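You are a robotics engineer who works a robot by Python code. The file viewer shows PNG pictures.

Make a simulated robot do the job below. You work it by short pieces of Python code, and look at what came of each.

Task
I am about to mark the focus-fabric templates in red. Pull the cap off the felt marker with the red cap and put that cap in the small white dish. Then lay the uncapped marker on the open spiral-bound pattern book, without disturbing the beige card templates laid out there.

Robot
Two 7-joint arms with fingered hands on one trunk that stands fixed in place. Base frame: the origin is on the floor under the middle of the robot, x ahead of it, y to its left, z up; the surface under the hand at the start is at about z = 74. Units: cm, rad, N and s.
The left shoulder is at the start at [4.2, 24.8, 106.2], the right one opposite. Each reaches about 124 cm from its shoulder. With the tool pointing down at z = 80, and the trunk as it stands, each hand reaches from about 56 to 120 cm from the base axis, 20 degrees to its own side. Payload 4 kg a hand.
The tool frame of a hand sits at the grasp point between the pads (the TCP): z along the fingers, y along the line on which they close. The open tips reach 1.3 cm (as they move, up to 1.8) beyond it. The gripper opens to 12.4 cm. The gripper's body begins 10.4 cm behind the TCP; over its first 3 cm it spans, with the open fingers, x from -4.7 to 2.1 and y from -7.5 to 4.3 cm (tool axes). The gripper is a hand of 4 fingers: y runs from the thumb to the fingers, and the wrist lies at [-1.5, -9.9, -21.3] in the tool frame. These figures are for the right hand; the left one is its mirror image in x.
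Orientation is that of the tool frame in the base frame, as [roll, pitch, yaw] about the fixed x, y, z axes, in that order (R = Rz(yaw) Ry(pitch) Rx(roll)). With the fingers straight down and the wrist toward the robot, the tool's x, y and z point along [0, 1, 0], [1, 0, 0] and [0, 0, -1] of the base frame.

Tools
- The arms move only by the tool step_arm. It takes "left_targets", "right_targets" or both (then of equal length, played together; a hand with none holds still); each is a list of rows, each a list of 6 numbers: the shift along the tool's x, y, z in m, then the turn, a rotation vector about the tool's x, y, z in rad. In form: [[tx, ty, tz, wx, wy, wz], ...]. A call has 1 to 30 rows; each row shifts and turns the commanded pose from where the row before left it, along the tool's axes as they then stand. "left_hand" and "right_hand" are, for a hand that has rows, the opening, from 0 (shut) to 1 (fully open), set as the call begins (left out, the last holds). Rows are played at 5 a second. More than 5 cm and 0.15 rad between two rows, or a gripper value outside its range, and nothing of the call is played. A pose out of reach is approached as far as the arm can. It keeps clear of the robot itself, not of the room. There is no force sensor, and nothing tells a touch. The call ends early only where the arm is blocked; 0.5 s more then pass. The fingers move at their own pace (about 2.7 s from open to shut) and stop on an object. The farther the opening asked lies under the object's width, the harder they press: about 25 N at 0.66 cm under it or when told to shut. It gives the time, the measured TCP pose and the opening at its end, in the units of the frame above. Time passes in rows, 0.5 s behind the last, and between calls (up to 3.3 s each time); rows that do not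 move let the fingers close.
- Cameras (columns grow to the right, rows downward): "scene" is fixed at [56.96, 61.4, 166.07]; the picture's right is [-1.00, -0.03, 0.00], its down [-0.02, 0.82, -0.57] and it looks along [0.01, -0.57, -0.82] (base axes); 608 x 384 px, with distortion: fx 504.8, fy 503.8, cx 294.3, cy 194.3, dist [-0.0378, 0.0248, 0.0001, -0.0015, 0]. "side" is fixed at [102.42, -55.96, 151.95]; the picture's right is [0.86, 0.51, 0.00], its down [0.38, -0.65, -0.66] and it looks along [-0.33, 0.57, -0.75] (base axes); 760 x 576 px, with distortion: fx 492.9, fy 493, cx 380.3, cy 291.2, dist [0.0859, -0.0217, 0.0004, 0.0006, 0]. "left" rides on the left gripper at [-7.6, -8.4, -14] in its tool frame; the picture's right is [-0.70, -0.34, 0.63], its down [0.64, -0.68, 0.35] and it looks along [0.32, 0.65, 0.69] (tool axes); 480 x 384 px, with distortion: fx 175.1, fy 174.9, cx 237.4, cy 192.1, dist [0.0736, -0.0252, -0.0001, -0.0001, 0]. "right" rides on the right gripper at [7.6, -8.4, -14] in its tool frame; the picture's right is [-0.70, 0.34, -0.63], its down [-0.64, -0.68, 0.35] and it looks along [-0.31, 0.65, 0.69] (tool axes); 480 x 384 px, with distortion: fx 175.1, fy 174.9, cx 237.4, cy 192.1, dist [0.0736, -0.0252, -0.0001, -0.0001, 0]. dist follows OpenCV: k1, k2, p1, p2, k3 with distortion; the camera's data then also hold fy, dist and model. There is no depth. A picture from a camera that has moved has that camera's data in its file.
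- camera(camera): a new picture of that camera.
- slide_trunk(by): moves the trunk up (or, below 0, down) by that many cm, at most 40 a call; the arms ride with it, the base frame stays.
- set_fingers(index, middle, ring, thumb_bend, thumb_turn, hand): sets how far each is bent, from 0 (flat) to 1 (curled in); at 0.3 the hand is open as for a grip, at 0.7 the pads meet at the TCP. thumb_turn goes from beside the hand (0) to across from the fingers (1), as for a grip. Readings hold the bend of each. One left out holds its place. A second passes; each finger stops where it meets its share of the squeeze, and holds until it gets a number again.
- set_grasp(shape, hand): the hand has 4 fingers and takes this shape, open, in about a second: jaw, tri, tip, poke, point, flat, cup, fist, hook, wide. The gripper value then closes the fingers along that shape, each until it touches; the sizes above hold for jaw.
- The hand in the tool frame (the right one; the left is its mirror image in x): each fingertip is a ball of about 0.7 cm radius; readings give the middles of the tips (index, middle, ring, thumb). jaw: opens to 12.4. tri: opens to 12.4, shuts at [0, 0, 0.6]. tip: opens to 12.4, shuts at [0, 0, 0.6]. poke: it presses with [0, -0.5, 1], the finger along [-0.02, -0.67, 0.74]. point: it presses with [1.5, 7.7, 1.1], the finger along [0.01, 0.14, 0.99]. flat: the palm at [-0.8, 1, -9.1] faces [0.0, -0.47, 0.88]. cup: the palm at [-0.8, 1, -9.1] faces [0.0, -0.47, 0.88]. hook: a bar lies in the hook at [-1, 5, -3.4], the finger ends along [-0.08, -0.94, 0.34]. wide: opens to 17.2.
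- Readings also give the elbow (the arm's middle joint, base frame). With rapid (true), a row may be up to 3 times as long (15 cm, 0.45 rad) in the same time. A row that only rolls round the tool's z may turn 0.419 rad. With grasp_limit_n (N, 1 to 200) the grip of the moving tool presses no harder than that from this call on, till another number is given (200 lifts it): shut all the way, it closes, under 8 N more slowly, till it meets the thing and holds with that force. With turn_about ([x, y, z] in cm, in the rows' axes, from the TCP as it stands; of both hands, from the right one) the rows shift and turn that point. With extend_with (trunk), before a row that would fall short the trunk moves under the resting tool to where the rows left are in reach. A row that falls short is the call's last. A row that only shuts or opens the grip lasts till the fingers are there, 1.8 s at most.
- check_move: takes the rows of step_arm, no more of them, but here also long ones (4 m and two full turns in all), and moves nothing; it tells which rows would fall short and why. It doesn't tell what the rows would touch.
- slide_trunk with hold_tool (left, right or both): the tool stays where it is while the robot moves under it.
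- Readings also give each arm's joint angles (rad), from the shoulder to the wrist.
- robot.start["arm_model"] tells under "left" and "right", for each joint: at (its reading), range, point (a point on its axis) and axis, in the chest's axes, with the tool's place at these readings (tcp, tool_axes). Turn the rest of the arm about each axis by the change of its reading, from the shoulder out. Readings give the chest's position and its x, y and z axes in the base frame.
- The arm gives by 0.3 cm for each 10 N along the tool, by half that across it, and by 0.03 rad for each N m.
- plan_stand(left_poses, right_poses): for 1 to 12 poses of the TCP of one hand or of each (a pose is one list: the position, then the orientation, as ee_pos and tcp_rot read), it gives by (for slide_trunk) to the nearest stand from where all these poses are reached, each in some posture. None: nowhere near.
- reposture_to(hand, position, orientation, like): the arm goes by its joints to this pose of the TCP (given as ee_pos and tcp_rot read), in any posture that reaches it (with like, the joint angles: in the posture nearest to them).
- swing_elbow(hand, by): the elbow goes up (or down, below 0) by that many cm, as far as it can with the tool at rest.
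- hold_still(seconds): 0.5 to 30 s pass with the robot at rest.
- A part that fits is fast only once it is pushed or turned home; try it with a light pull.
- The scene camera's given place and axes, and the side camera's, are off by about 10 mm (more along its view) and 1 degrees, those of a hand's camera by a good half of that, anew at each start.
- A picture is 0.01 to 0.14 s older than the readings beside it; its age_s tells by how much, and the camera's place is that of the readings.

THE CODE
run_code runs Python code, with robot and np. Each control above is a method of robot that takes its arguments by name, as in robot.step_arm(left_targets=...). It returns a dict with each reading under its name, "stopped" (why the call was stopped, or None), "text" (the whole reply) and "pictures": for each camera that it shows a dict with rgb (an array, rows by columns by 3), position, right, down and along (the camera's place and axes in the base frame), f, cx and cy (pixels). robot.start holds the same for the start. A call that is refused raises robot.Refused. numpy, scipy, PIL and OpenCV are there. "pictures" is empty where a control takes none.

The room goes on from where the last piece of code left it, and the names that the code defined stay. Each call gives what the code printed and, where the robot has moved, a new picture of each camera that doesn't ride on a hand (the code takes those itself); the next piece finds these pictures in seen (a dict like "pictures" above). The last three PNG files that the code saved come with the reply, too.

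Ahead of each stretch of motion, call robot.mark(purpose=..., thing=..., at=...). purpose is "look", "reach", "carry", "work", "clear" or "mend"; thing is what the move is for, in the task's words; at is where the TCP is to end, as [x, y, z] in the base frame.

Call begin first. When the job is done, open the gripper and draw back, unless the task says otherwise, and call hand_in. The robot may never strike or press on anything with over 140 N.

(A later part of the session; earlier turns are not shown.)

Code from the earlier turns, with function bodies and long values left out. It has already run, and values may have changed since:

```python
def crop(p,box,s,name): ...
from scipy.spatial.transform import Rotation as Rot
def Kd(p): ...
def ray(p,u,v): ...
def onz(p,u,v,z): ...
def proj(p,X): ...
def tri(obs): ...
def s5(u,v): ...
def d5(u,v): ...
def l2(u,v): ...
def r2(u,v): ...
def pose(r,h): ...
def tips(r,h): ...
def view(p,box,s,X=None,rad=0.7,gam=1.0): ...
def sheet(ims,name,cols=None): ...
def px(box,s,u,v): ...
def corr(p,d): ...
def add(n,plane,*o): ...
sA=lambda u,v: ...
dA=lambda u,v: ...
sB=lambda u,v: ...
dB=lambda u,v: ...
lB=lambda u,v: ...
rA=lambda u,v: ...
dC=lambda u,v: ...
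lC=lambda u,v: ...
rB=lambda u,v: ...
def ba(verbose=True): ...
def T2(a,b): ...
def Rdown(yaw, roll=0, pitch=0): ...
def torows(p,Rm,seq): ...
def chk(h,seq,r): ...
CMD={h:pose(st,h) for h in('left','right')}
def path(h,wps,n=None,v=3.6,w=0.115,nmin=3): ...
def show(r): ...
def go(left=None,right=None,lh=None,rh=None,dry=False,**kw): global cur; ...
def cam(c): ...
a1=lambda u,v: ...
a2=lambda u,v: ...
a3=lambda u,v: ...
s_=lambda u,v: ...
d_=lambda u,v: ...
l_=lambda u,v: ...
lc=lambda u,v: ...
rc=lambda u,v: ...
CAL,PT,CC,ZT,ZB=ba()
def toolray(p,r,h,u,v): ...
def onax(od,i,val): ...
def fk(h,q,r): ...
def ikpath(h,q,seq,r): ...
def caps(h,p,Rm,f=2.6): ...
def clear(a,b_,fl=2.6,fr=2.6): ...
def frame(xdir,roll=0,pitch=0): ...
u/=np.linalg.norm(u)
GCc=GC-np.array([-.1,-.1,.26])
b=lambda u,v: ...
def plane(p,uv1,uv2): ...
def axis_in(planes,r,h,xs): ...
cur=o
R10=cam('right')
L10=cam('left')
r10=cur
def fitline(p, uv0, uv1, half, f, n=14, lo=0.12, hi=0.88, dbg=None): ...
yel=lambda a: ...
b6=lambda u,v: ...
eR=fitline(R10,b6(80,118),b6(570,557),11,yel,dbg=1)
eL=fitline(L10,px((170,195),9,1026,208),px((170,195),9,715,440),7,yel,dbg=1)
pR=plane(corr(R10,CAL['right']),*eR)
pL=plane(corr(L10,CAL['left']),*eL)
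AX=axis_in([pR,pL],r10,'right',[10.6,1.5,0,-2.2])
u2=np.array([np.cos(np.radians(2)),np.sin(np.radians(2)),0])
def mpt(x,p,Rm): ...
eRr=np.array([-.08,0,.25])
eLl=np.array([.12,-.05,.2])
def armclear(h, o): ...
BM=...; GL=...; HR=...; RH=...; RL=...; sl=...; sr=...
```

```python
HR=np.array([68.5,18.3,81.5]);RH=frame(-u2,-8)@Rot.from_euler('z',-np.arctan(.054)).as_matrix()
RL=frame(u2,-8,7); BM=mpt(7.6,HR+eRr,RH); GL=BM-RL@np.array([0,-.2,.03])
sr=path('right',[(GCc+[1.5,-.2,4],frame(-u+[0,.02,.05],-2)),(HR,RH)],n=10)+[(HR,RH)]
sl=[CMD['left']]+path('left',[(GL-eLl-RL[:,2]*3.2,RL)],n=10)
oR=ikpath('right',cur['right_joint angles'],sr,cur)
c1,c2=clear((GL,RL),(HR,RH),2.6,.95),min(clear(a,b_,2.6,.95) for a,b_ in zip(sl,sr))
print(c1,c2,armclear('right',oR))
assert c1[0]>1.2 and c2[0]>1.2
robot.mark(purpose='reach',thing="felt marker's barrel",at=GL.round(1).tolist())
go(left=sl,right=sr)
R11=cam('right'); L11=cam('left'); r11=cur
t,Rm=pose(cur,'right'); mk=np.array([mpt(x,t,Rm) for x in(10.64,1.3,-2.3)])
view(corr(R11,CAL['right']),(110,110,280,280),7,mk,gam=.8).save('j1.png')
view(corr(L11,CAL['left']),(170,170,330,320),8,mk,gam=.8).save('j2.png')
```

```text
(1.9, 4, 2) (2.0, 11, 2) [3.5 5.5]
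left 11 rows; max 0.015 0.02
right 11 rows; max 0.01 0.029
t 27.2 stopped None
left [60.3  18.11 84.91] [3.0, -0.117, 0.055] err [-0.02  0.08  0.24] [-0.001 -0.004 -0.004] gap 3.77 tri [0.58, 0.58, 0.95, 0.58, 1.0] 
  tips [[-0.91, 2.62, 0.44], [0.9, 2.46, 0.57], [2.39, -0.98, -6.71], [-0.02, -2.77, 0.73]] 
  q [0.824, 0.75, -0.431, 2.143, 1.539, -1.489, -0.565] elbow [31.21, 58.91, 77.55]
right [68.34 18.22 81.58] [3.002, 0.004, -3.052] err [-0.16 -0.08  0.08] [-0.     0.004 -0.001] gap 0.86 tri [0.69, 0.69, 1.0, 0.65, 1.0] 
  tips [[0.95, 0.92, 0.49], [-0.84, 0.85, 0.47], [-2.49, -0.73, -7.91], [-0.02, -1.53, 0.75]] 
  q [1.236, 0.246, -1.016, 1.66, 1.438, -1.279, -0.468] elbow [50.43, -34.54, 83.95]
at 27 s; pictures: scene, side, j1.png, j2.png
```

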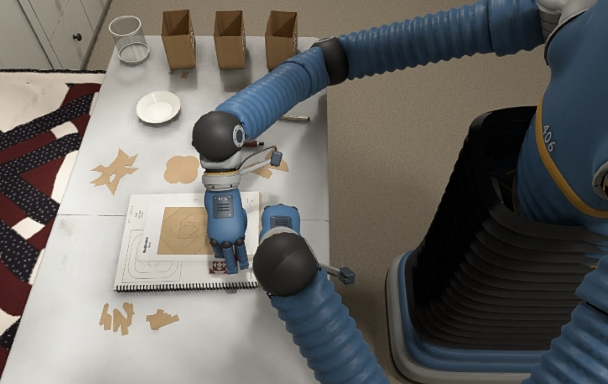

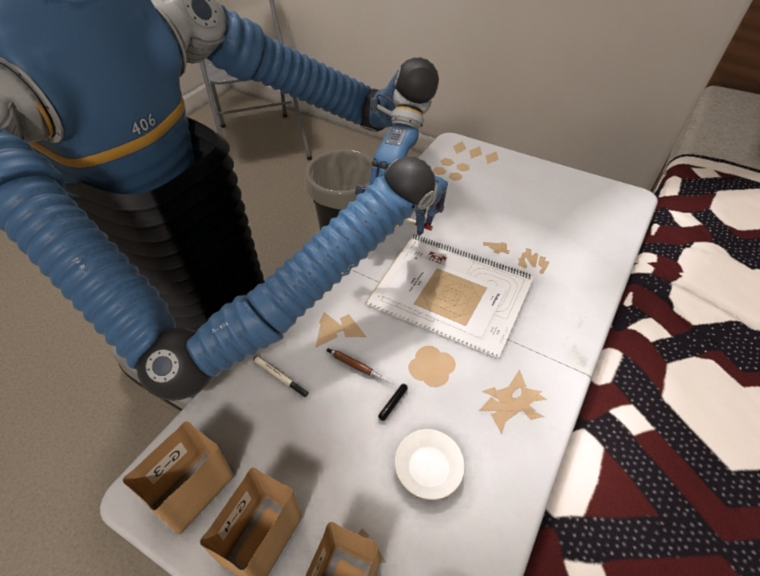

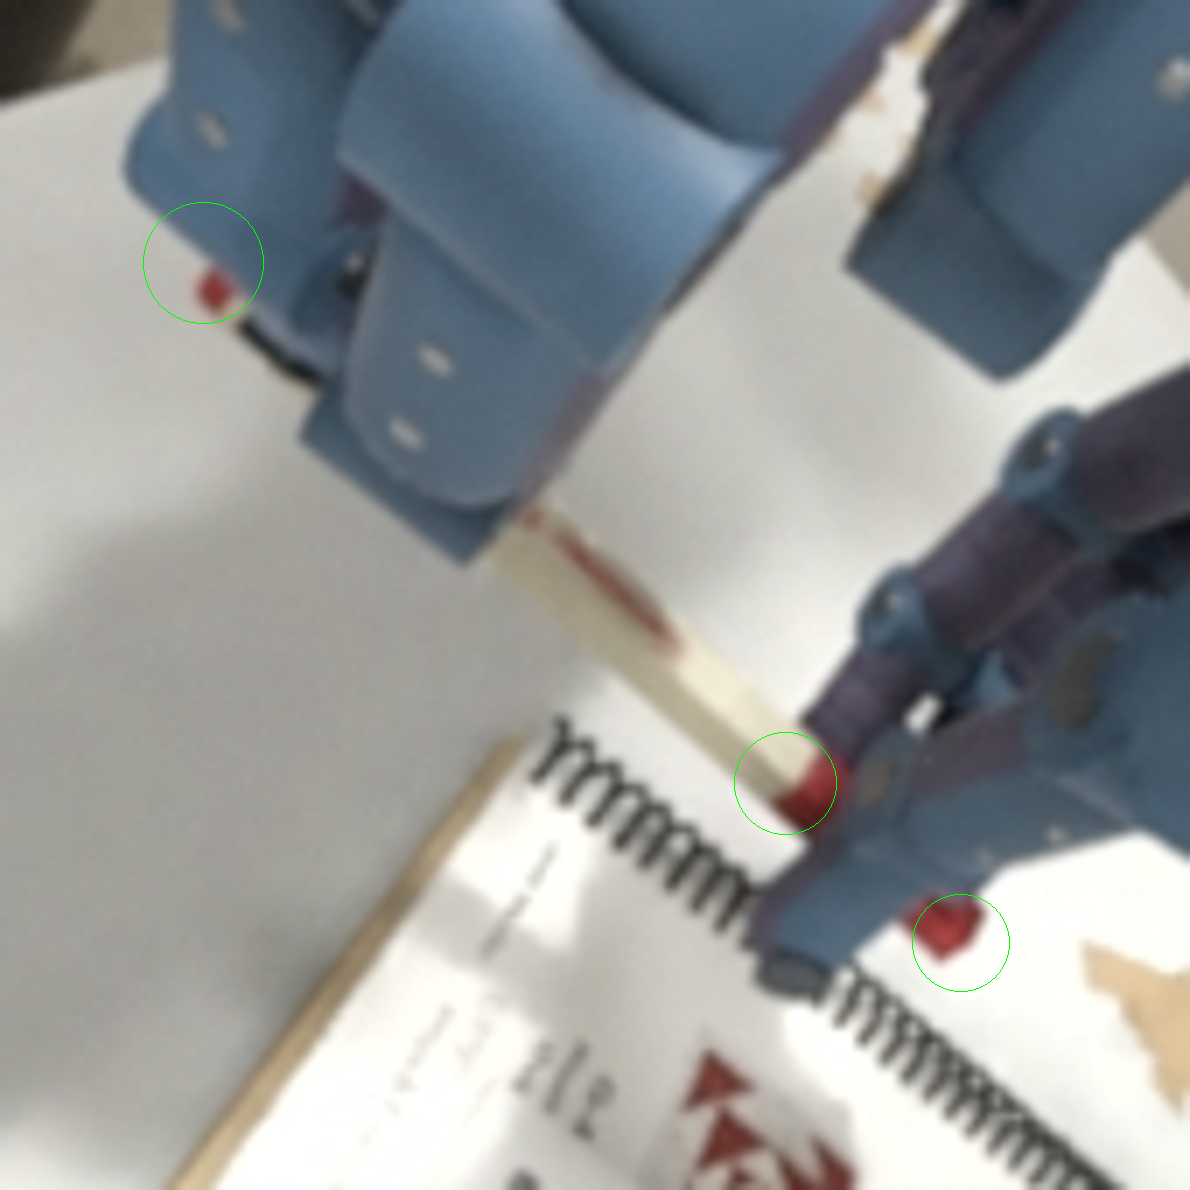

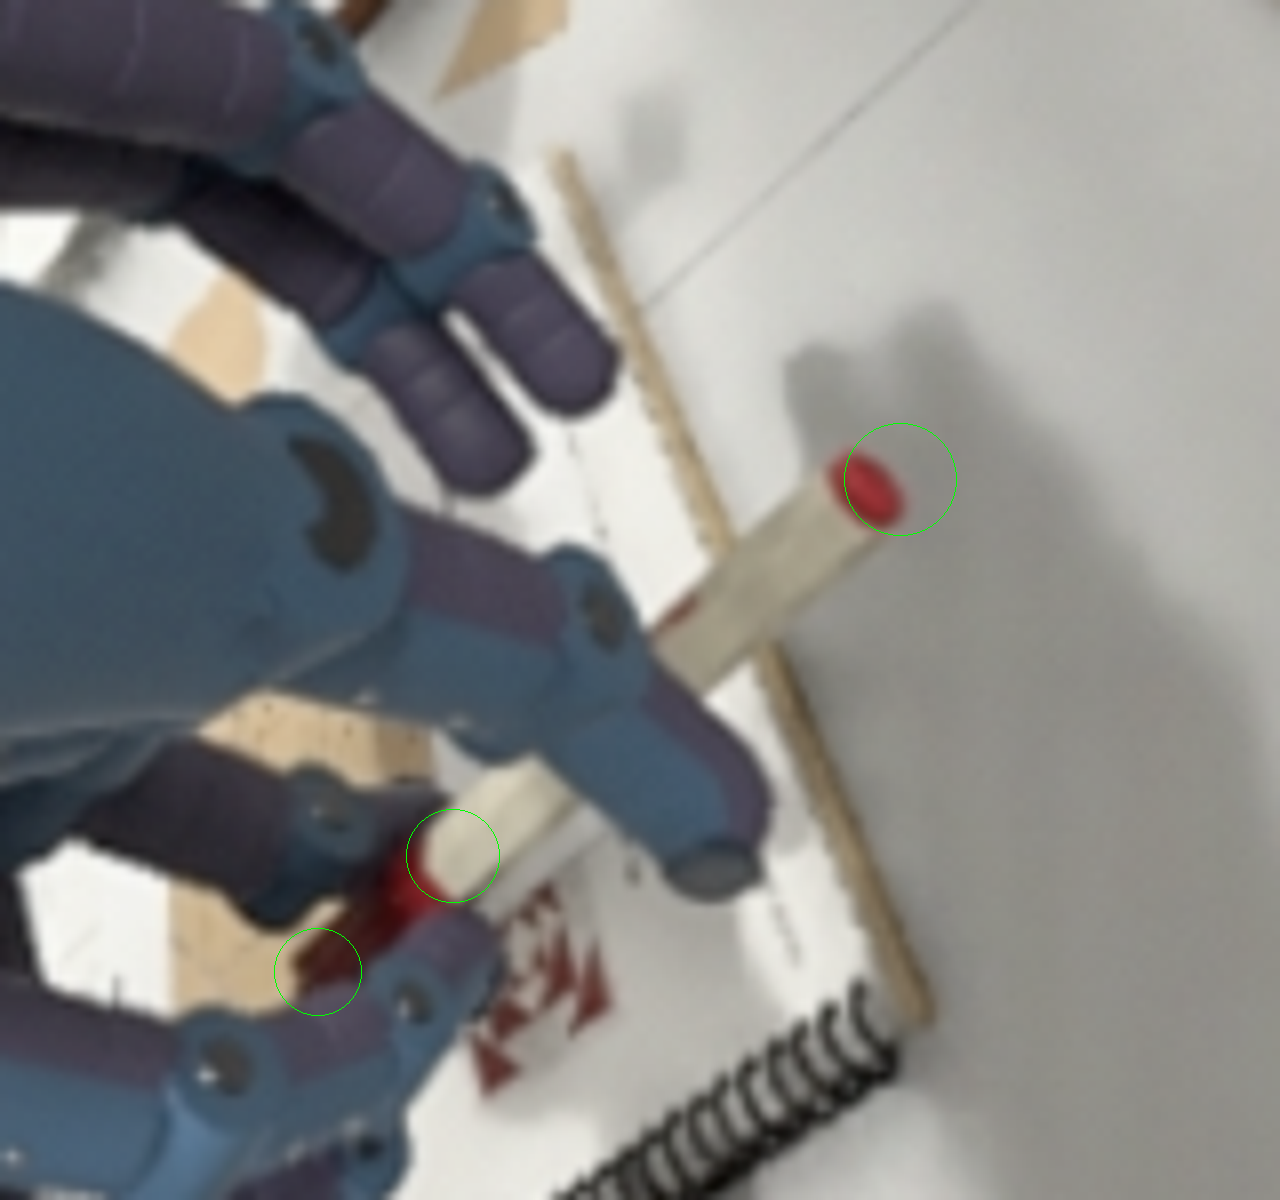

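```python
R11=cam('right'); L11=cam('left')
Rc,Lc=corr(R11,CAL['right']),corr(L11,CAL['left'])
jr=lambda u,v:px((110,110),7,u,v); jl=lambda u,v:px((170,170),8,u,v)
t,Rm=pose(r11,'right'); tl,Rl=pose(r11,'left')
for n,a,b_ in [('thIP',(877,782),(328,810)),('iDIP',(888,603),(413,1000)),('iPIP',(1045,453),(228,1068)),('joint',(803,788),(445,862))]:
    X,e=tri([(Rc,*jr(*a)),(Lc,*jl(*b_))]); print(n,((X-t)@Rm).round(2),e)
eL=fitline(L11,jl(866,490),jl(445,862),9,yel,lo=.1,hi=.33,n=5,dbg=1)
pL=plane(Lc,jl(866,490),jl(445,862)); pR=plane(Rc,*eR) 
print(axis_in([pR,pL],r11,'right',[10.6,7.6,1.5,0]))
pR2=plane(Rc,jr(520,535),jr(803,788))
print(axis_in([pR2,pL],r11,'right',[10.6,7.6,1.5,0]))
AL=axis_in([pR,pL],r11,'left',[-3,0,.4,6.5]); print('in left',AL)
print('tail',[onax(toolray(L11,r11,'left',*jl(866,490)),2,z) for z in (2.6,2.8,3.0,3.2)])
sheet([view(R10,(130,130,270,270),6,gam=.8),view(R11,(130,130,270,270),6,gam=.8)],'k1.png')
view(L11,(190,245,250,315),16,gam=.6).save('k2.png')
```

```text
thIP [ 1.04 -0.63 -1.94] [0.04, 0.04]
iDIP [ 1.74  2.29 -1.28] [0.03, 0.03]
iPIP [ 1.94  3.6  -4.08] [0.04, 0.04]
joint [ 1.11 -0.2  -0.03] [0.05, 0.05]
[ 0.05 -0.1   2.    2.2  -2.7 ] [11.7 11.8 14.  13.6 12.6]
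[[10.6   0.25 -0.18]
 [ 7.6   0.12 -0.14]
 [ 1.5  -0.15 -0.07]
 [ 0.   -0.21 -0.05]]
[[10.6   0.22 -0.15]
 [ 7.6   0.1  -0.12]
 [ 1.5  -0.16 -0.06]
 [ 0.   -0.22 -0.04]]
in left [[-3.    0.07  2.86]
 [ 0.    0.04  3.26]
 [ 0.4   0.03  3.31]
 [ 6.5  -0.04  4.12]]
tail [array([-2.69, -0.08,  2.6 ]), array([-2.62,  0.01,  2.8 ]), array([-2.56,  0.11,  3.  ]), array([-2.49,  0.2 ,  3.2 ])]
at 27 s; pictures: k1.png, k2.png
```

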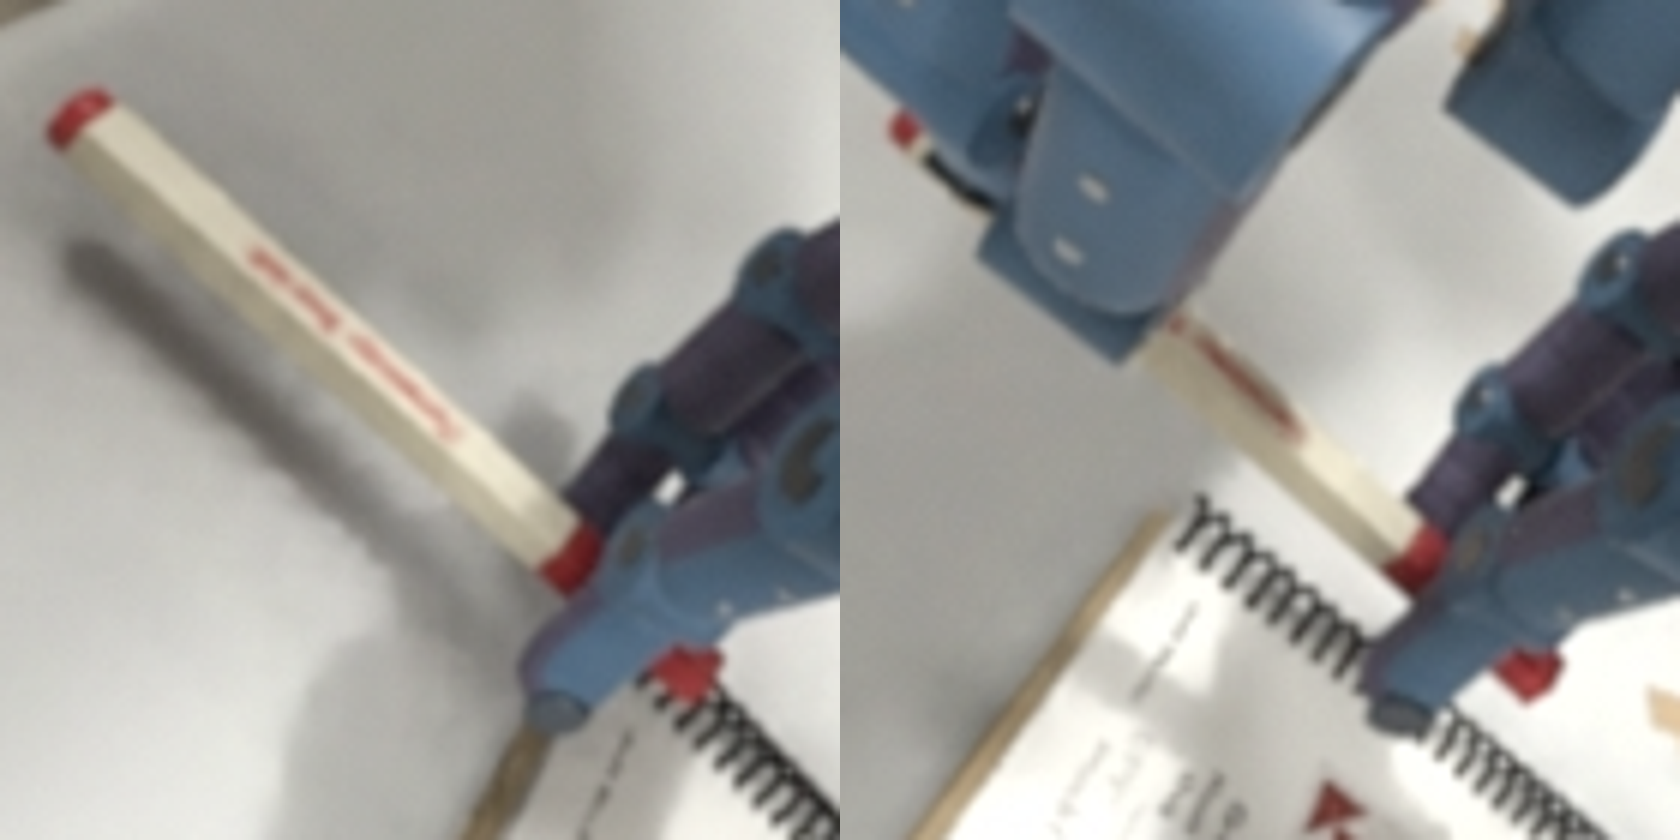

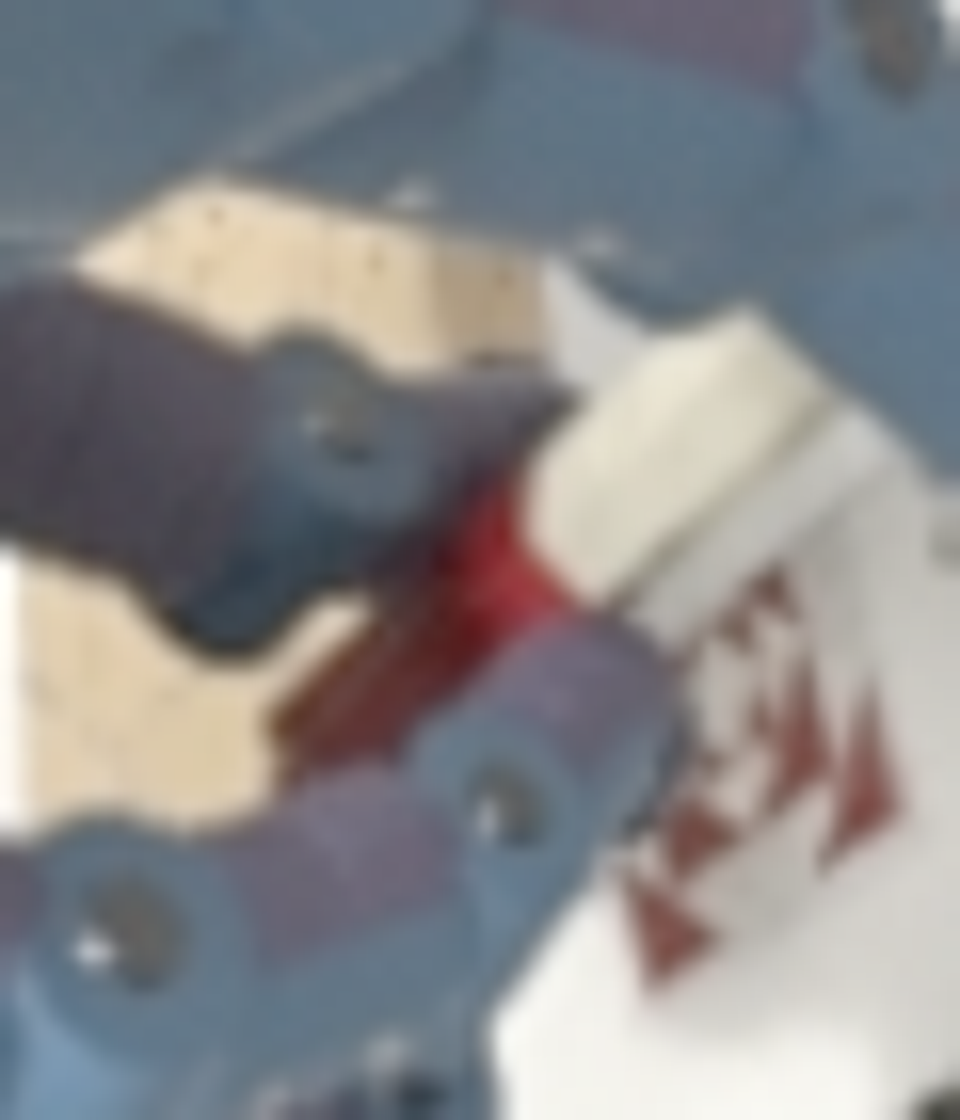

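```python
tl,Rl=pose(r11,'left'); errL=tl-CMD['left'][0]
B0=tl+Rl@np.array([0.55,0.03,3.33])
RL2=CMD['left'][1]@Rot.from_euler('y',-2.5,degrees=True).as_matrix()
GL2=B0-RL2@np.array([0,-.22,.04])
print(GL2,clear((GL2,RL2),pose(r11,'right'),2.6,.95))
go(left=path('left',[(GL2-errL,RL2)],n=5))
R12=cam('right'); L12=cam('left'); r12=cur
t,Rm=pose(cur,'right'); 
def mpt(x,p,Rm): return p+Rm@np.array([x,-.21+.043*x,-.05-.012*x])
mk=np.array([mpt(x,t,Rm) for x in(10.4,7.5,1.11)]); tl,Rl=pose(cur,'left'); print(((mk-tl)@Rl).round(2))
view(corr(L12,CAL['left']),(160,170,320,310),8,np.vstack([mk,tips(cur,'left')]),rad=.6,gam=.8).save('l1.png')
```

```text
[61.26090885 17.44999264 81.77437799] (0.9, 4, 2)
left 5 rows; max 0.009 0.012
t 28.5 stopped None
left [61.26 17.28 81.83] [3.0, -0.081, 0.047] err [-0.02 -0.09  0.29] [-0.001  0.003 -0.001] gap 3.77 tri [0.58, 0.58, 0.95, 0.58, 1.0] 
  tips [[-0.91, 2.62, 0.44], [0.9, 2.46, 0.57], [2.39, -0.98, -6.71], [-0.02, -2.77, 0.73]] 
  q [0.803, 0.731, -0.463, 2.098, 1.525, -1.477, -0.599] elbow [31.03, 58.41, 76.58]
right [68.33 18.22 81.58] [3.002, 0.004, -3.05] err [-0.17 -0.08  0.08] [-0.     0.004 -0.003] gap 0.86 tri [0.69, 0.69, 1.0, 0.65, 1.0] 
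  tips [[0.95, 0.92, 0.49], [-0.84, 0.85, 0.47], [-2.49, -0.73, -7.91], [-0.02, -1.53, 0.75]] 
  q [1.236, 0.246, -1.016, 1.66, 1.438, -1.279, -0.468] elbow [50.43, -34.54, 83.95]
[[-3.29 -0.32 -0.23]
 [-0.4  -0.37  0.04]
 [ 5.97 -0.48  0.64]]
at 29 s; pictures: scene, side, l1.png
```

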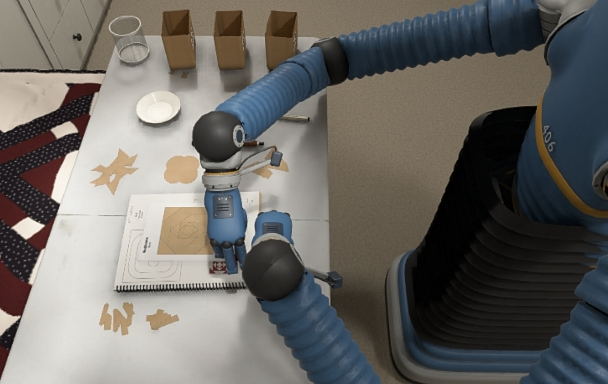

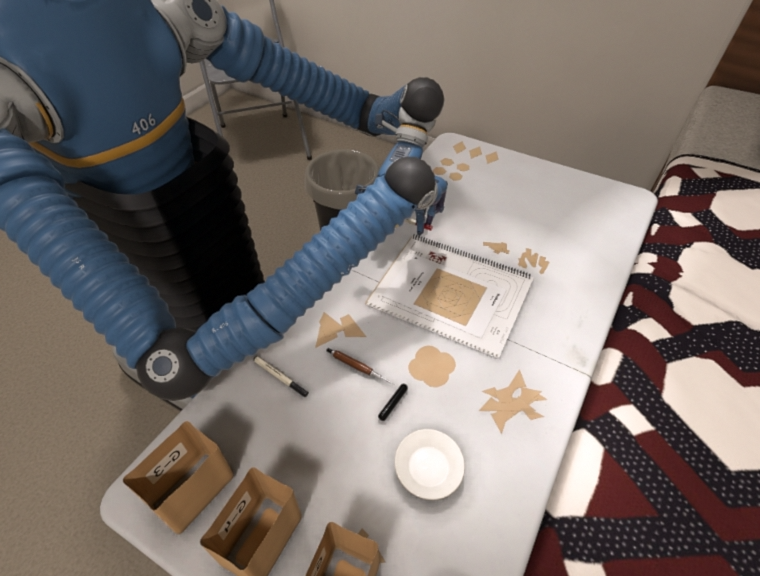

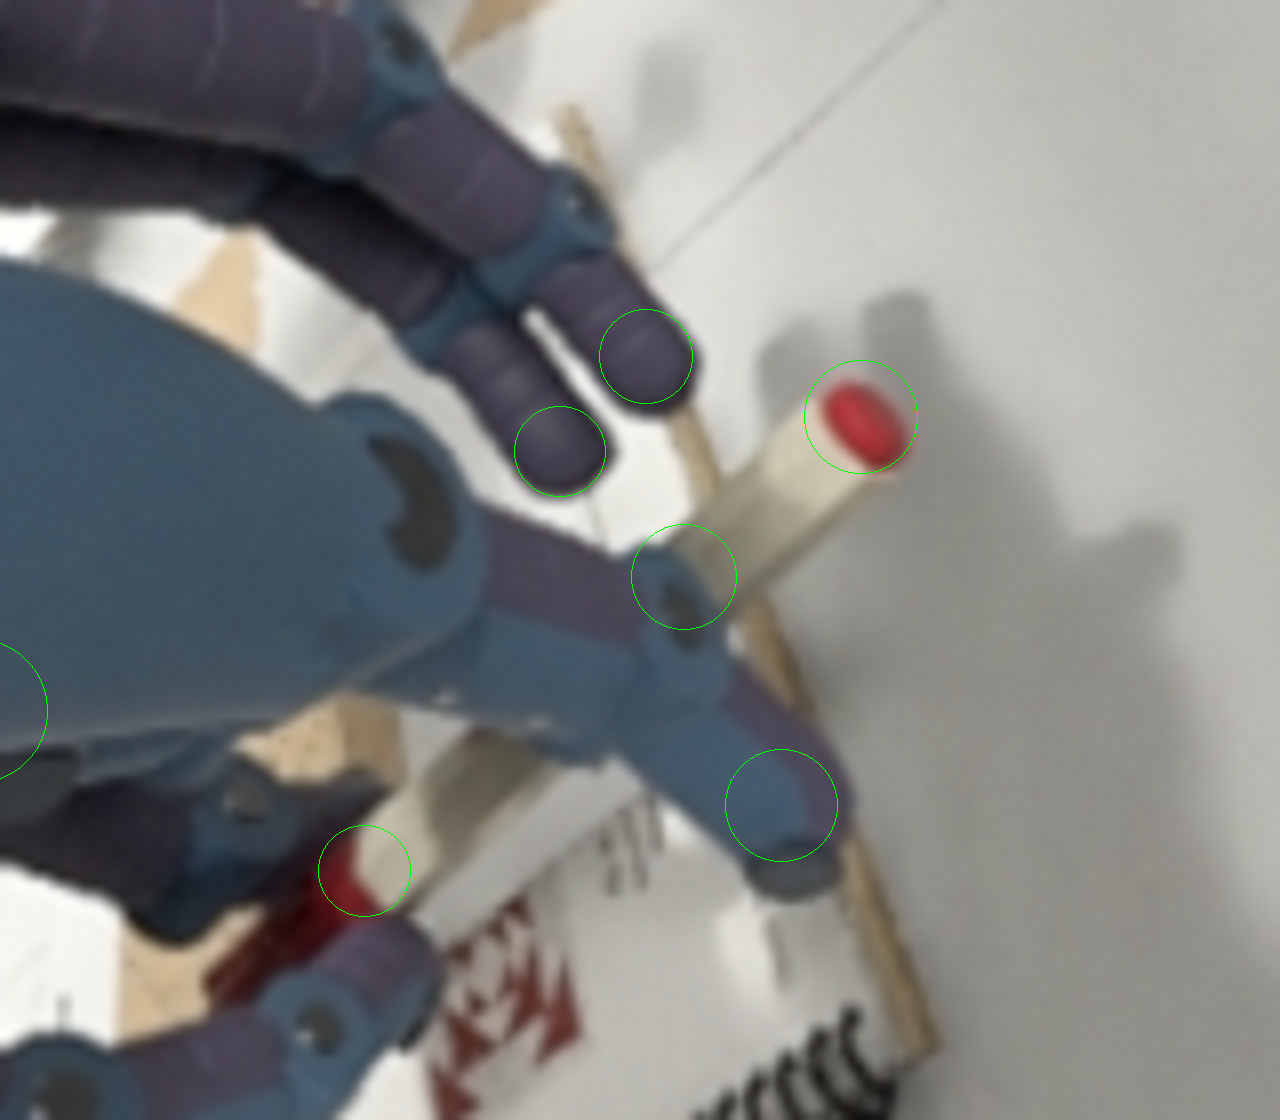

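```python
p,Q=CMD['left']
go(left=[(p+Q@np.array([0,-.1,.04]),Q)]*6,lh=0.0,grasp_limit_n=8)
R13=cam('right'); L13=cam('left'); r13=cur
view(corr(L13,CAL['left']),(160,170,320,310),8,np.vstack([mk,tips(cur,'left')]),rad=.6,gam=.8).save('l2.png')
sheet([view(R12,(130,130,270,270),6,gam=.8),view(R13,(130,130,270,270),6,gam=.8)],'l3.png')
```

```text
left 6 rows; max 0.001 0.0
t 30.2 stopped None
left [61.43 17.4  81.69] [3.0, -0.083, 0.047] err [ 0.15 -0.06  0.21] [-0.001  0.005 -0.   ] gap 1.18 tri [0.67, 0.67, 0.97, 0.65, 1.0] 
  tips [[-0.89, 1.09, 0.55], [0.79, 1.09, 0.39], [2.39, -1.03, -7.14], [-0.04, -1.41, 0.67]] 
  q [0.799, 0.733, -0.461, 2.098, 1.525, -1.475, -0.602] elbow [30.44, 58.3, 76.77]
right [68.33 18.22 81.57] [3.002, 0.004, -3.05] err [-0.17 -0.08  0.07] [-0.     0.004 -0.003] gap 0.87 tri [0.69, 0.68, 1.0, 0.65, 1.0] 
  tips [[0.95, 0.92, 0.49], [-0.84, 0.85, 0.47], [-2.49, -0.73, -7.91], [-0.02, -1.53, 0.75]] 
  q [1.236, 0.246, -1.016, 1.66, 1.438, -1.279, -0.468] elbow [50.43, -34.54, 83.95]
at 30 s; pictures: scene, side, l2.png, l3.png
```

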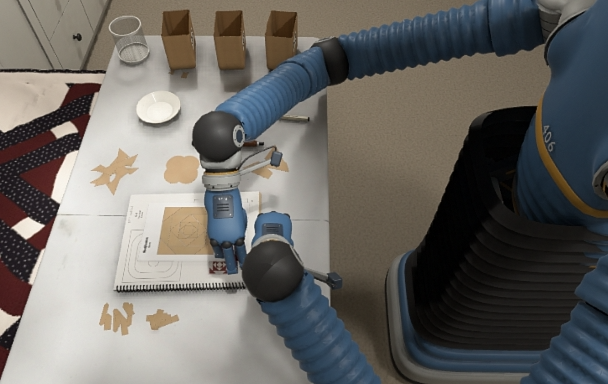

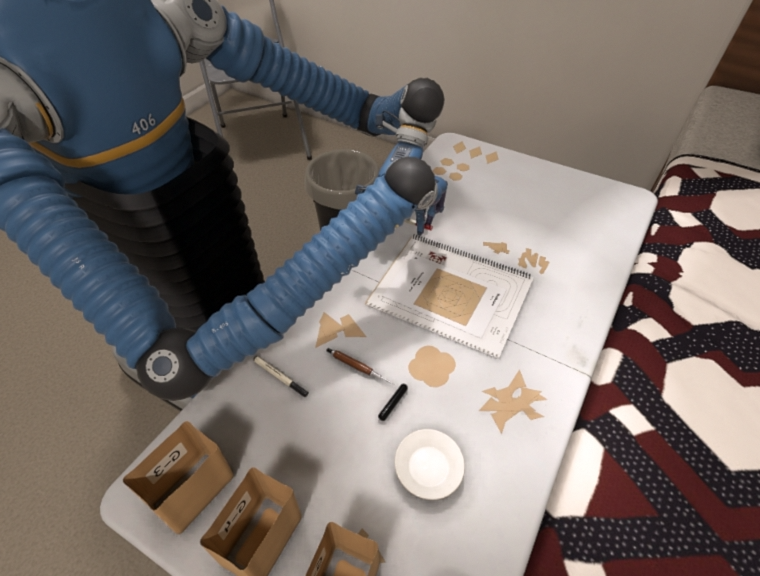

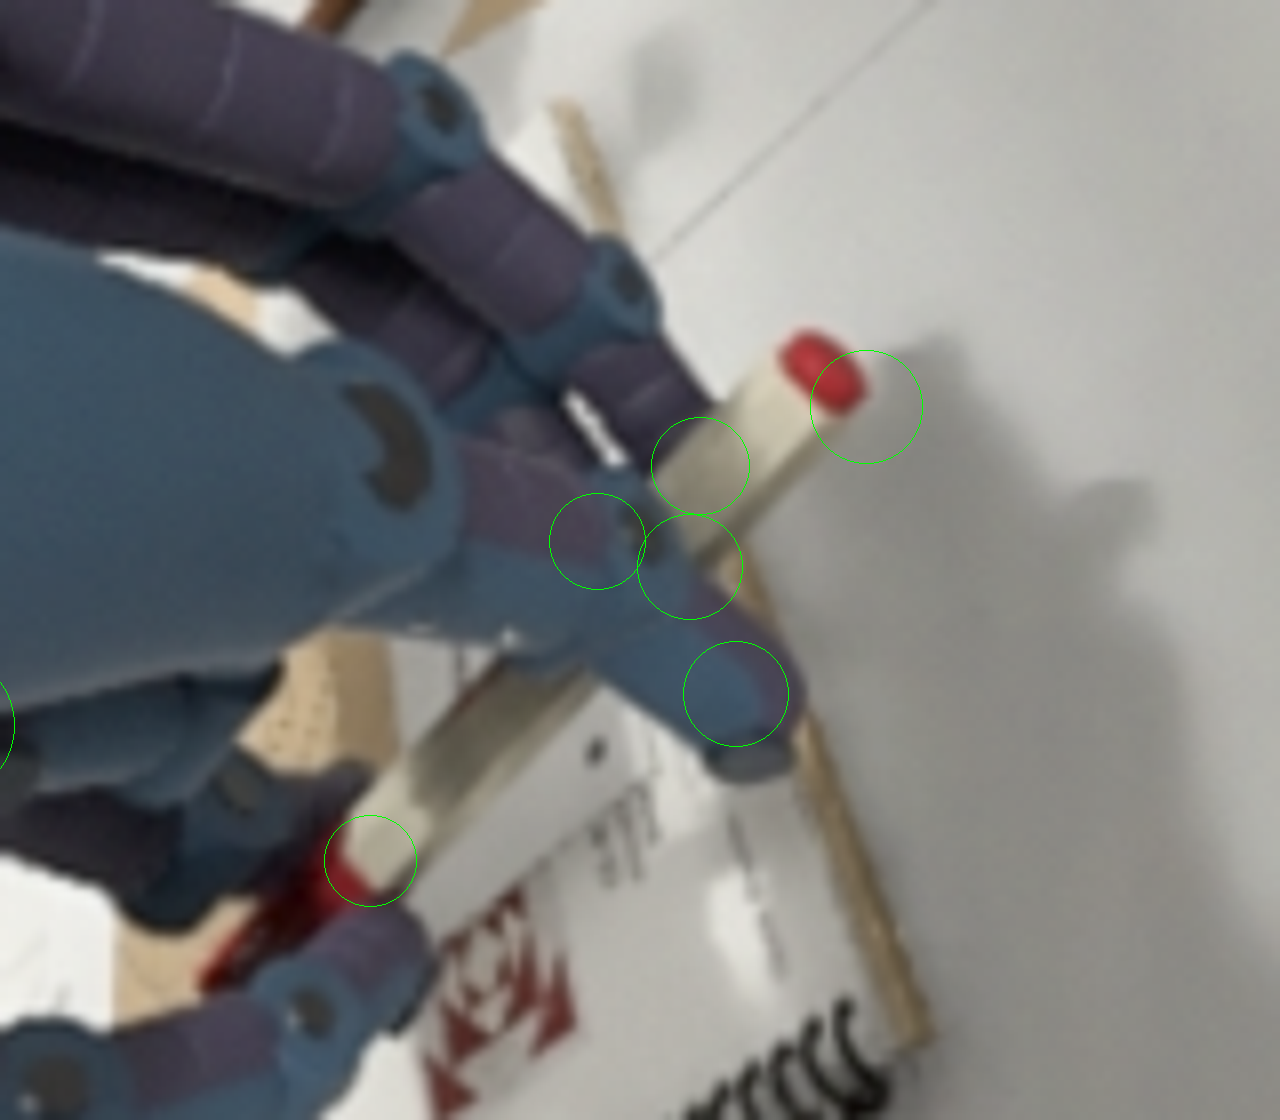

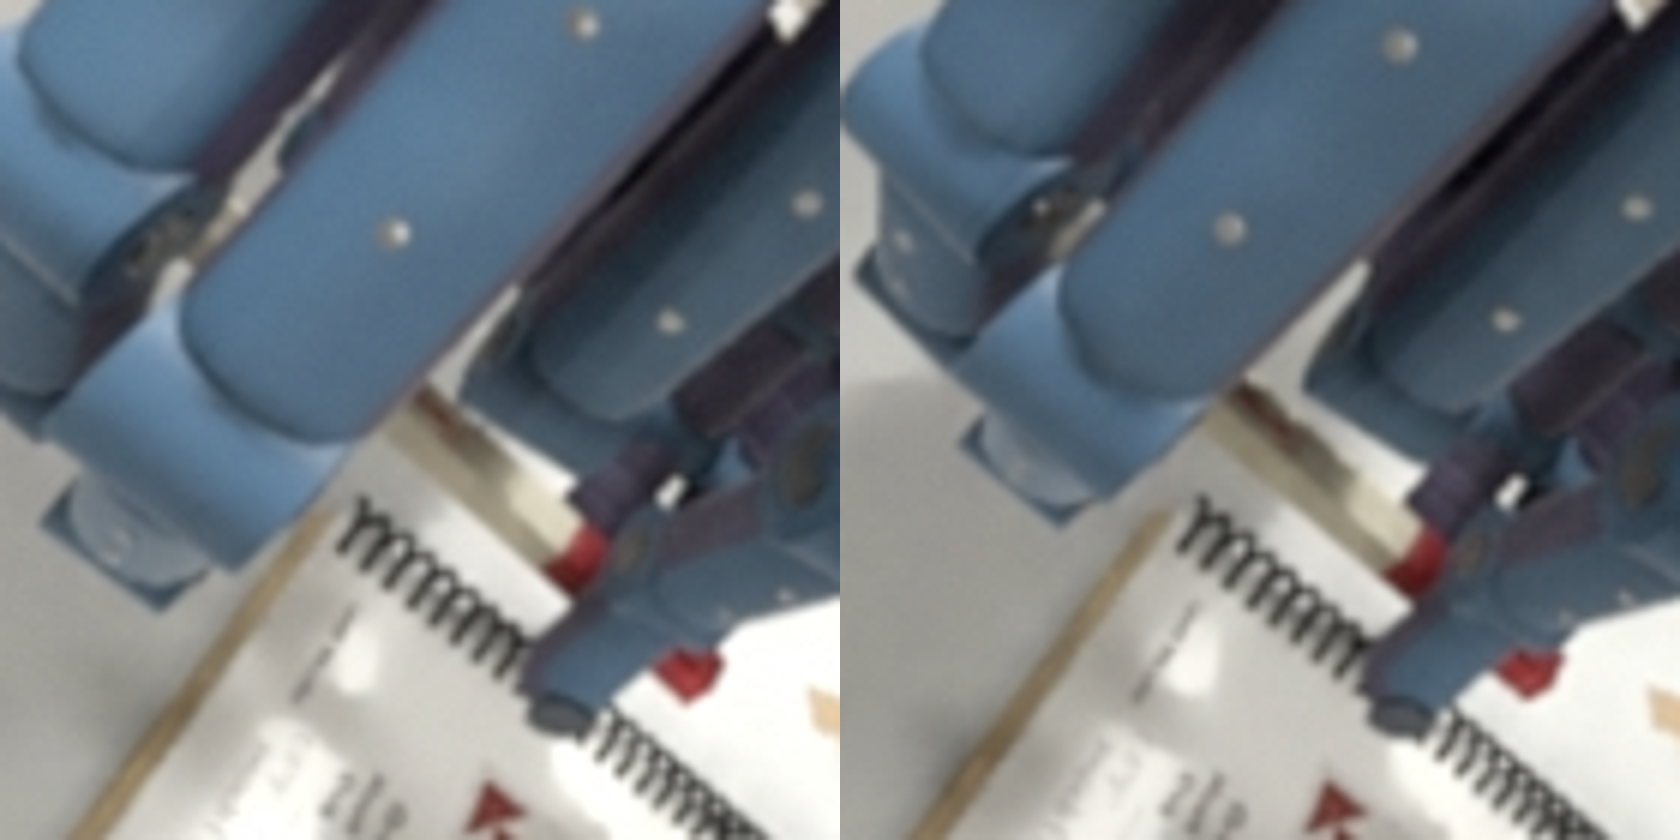

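```python
R13=cam('right'); L13=cam('left')
view(R13,(175,180,255,255),14,gam=.8).save('m1.png')
view(L13,(180,200,280,300),12,gam=.7).save('m2.png')
```

```text
at 30 s; pictures: m1.png, m2.png
```

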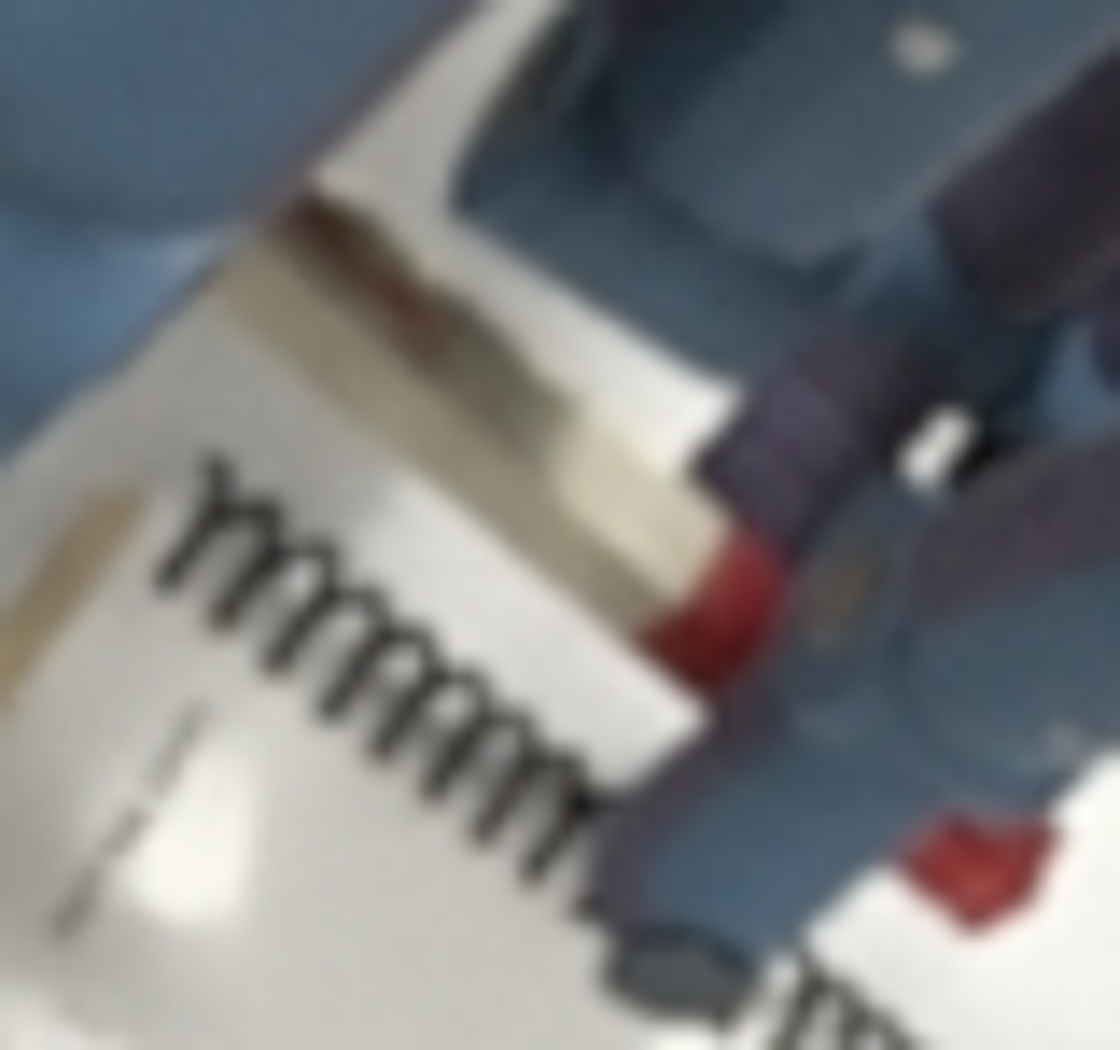

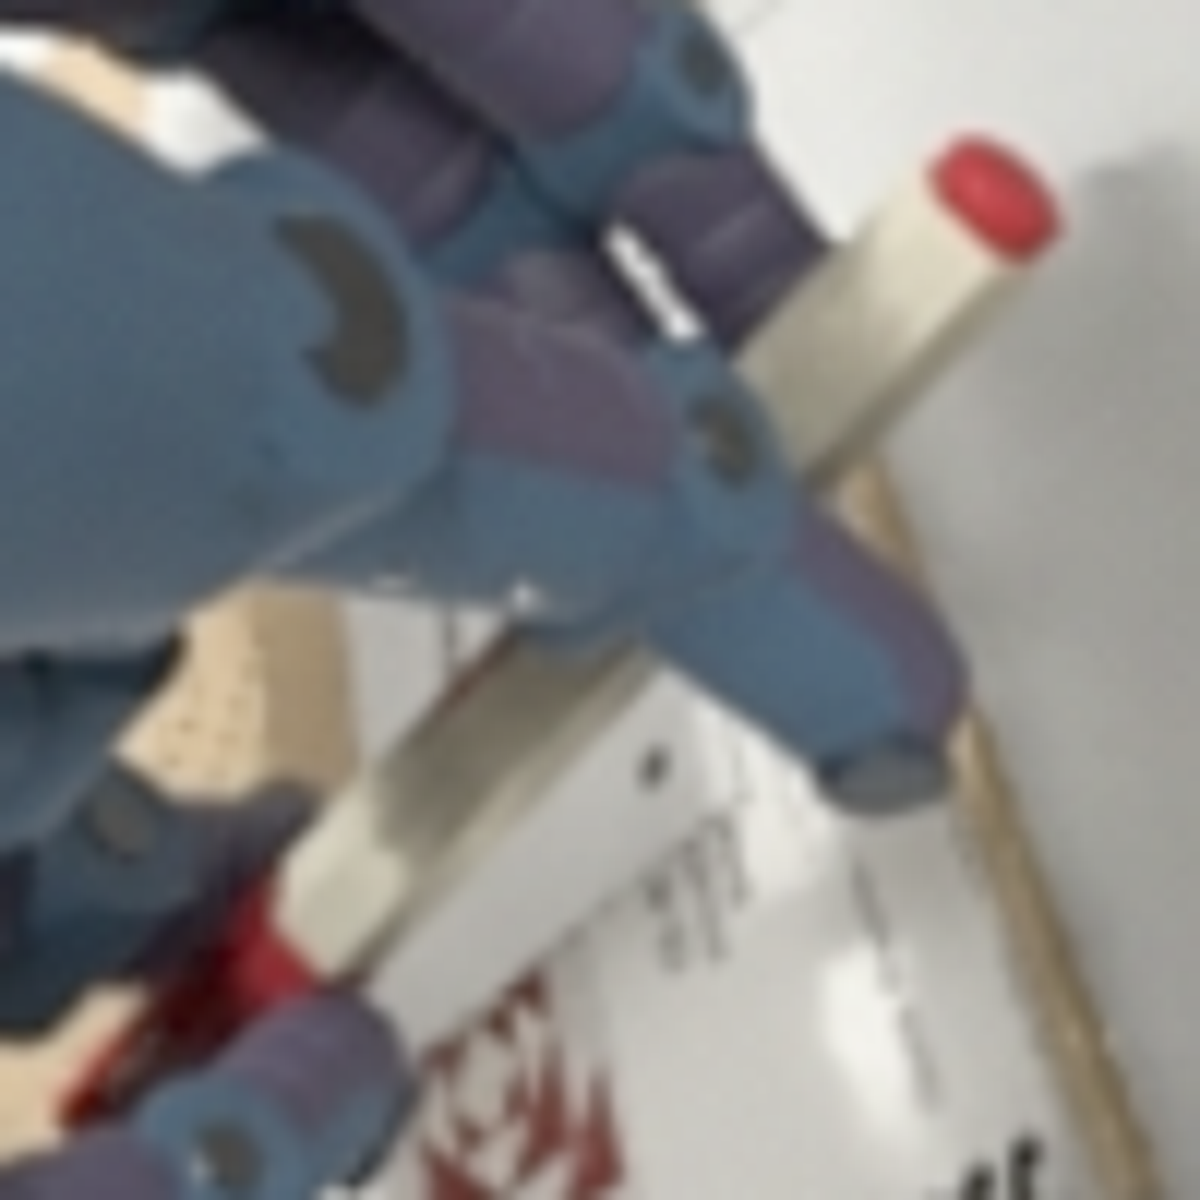

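```python
Rc,Lc=corr(R13,CAL['right']),corr(L13,CAL['left'])
mr=lambda u,v:px((175,180),14,u,v); ml=lambda u,v:px((180,200),12,u,v)
pR=plane(Rc,mr(268,243),mr(690,582)); pL=plane(Lc,ml(997,198),ml(313,925))
AR=axis_in([pR,pL],r13,'right',[10.4,7.1,1.1,0]); AL=axis_in([pR,pL],r13,'left',[-3.3,-.9,0,.9,6]); print(AR,AL,sep='\n')
t,Rm=pose(r13,'right'); W=t+AR@Rm.T; ud=W[-1]-W[0]; ud/=np.linalg.norm(ud); print(W,ud)
print([onax(toolray(L13,r13,'left',*ml(997,198)),2,z) for z in (-1.2,-.9,-.6,-.3)])
```

```text
[[10.4  -0.42 -0.37]
 [ 7.1  -0.33 -0.29]
 [ 1.1  -0.17 -0.14]
 [ 0.   -0.14 -0.11]]
[[-3.3   0.48 -0.35]
 [-0.9   0.27 -0.14]
 [ 0.    0.19 -0.06]
 [ 0.9   0.11  0.02]
 [ 6.   -0.34  0.47]]
[[58.01519983 16.80322557 81.83635988]
 [61.29243683 17.20491637 81.78286113]
 [67.25134103 17.932309   81.68058352]
 [68.34372409 18.066669   81.65944972]] [ 0.99245772  0.12140303 -0.01699912]
[array([-3.54, -0.05, -1.2 ]), array([-3.43,  0.14, -0.9 ]), array([-3.32,  0.32, -0.6 ]), array([-3.21,  0.5 , -0.3 ])]
at 30 s; pictures: none, as the robot has not moved
```

```python
ud=np.array([0.994,0.108,-0.015]); ud/=np.linalg.norm(ud)
P0,Q0=CMD['right']
robot.mark(purpose='work',thing='red cap, pulled off the felt marker',at=(P0+ud*4).round(1).tolist())
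go(right=path('right',[(P0+ud*1.2,Q0)],n=4))
R14=cam('right'); L14=cam('left'); r14=cur
sheet([view(R13,(160,165,260,265),8,gam=.8),view(R14,(160,165,260,265),8,gam=.8)],'n1.png')
sheet([view(L13,(170,200,280,310),8,gam=.7),view(L14,(170,200,280,310),8,gam=.7)],'n2.png')
```

```text
right 4 rows; max 0.004 0.0
t 31.4 stopped None
left [61.45 17.45 81.62] [2.999, -0.082, 0.05] err [ 0.17 -0.01  0.14] [-0.002  0.005 -0.003] gap 1.17 tri [0.67, 0.68, 1.0, 0.65, 1.0] 
  tips [[-0.89, 1.09, 0.55], [0.93, 1.07, 0.51], [2.35, -0.8, -7.83], [0.03, -1.38, 0.64]] 
  q [0.801, 0.733, -0.461, 2.098, 1.525, -1.475, -0.602] elbow [30.44, 58.3, 76.77]
right [69.6  18.35 81.88] [3.002, 0.004, -3.05] err [-0.09 -0.08  0.4 ] [-0.     0.004 -0.003] gap 0.51 tri [0.7, 0.7, 1.0, 0.67, 1.0] 
  tips [[0.9, 0.76, 0.37], [-0.83, 0.91, 0.48], [-2.49, -0.73, -7.91], [0.03, -1.14, 0.64]] 
  q [1.243, 0.236, -1.011, 1.628, 1.447, -1.283, -0.489] elbow [50.64, -33.8, 84.11]
at 31 s; pictures: scene, side, n1.png, n2.png
```

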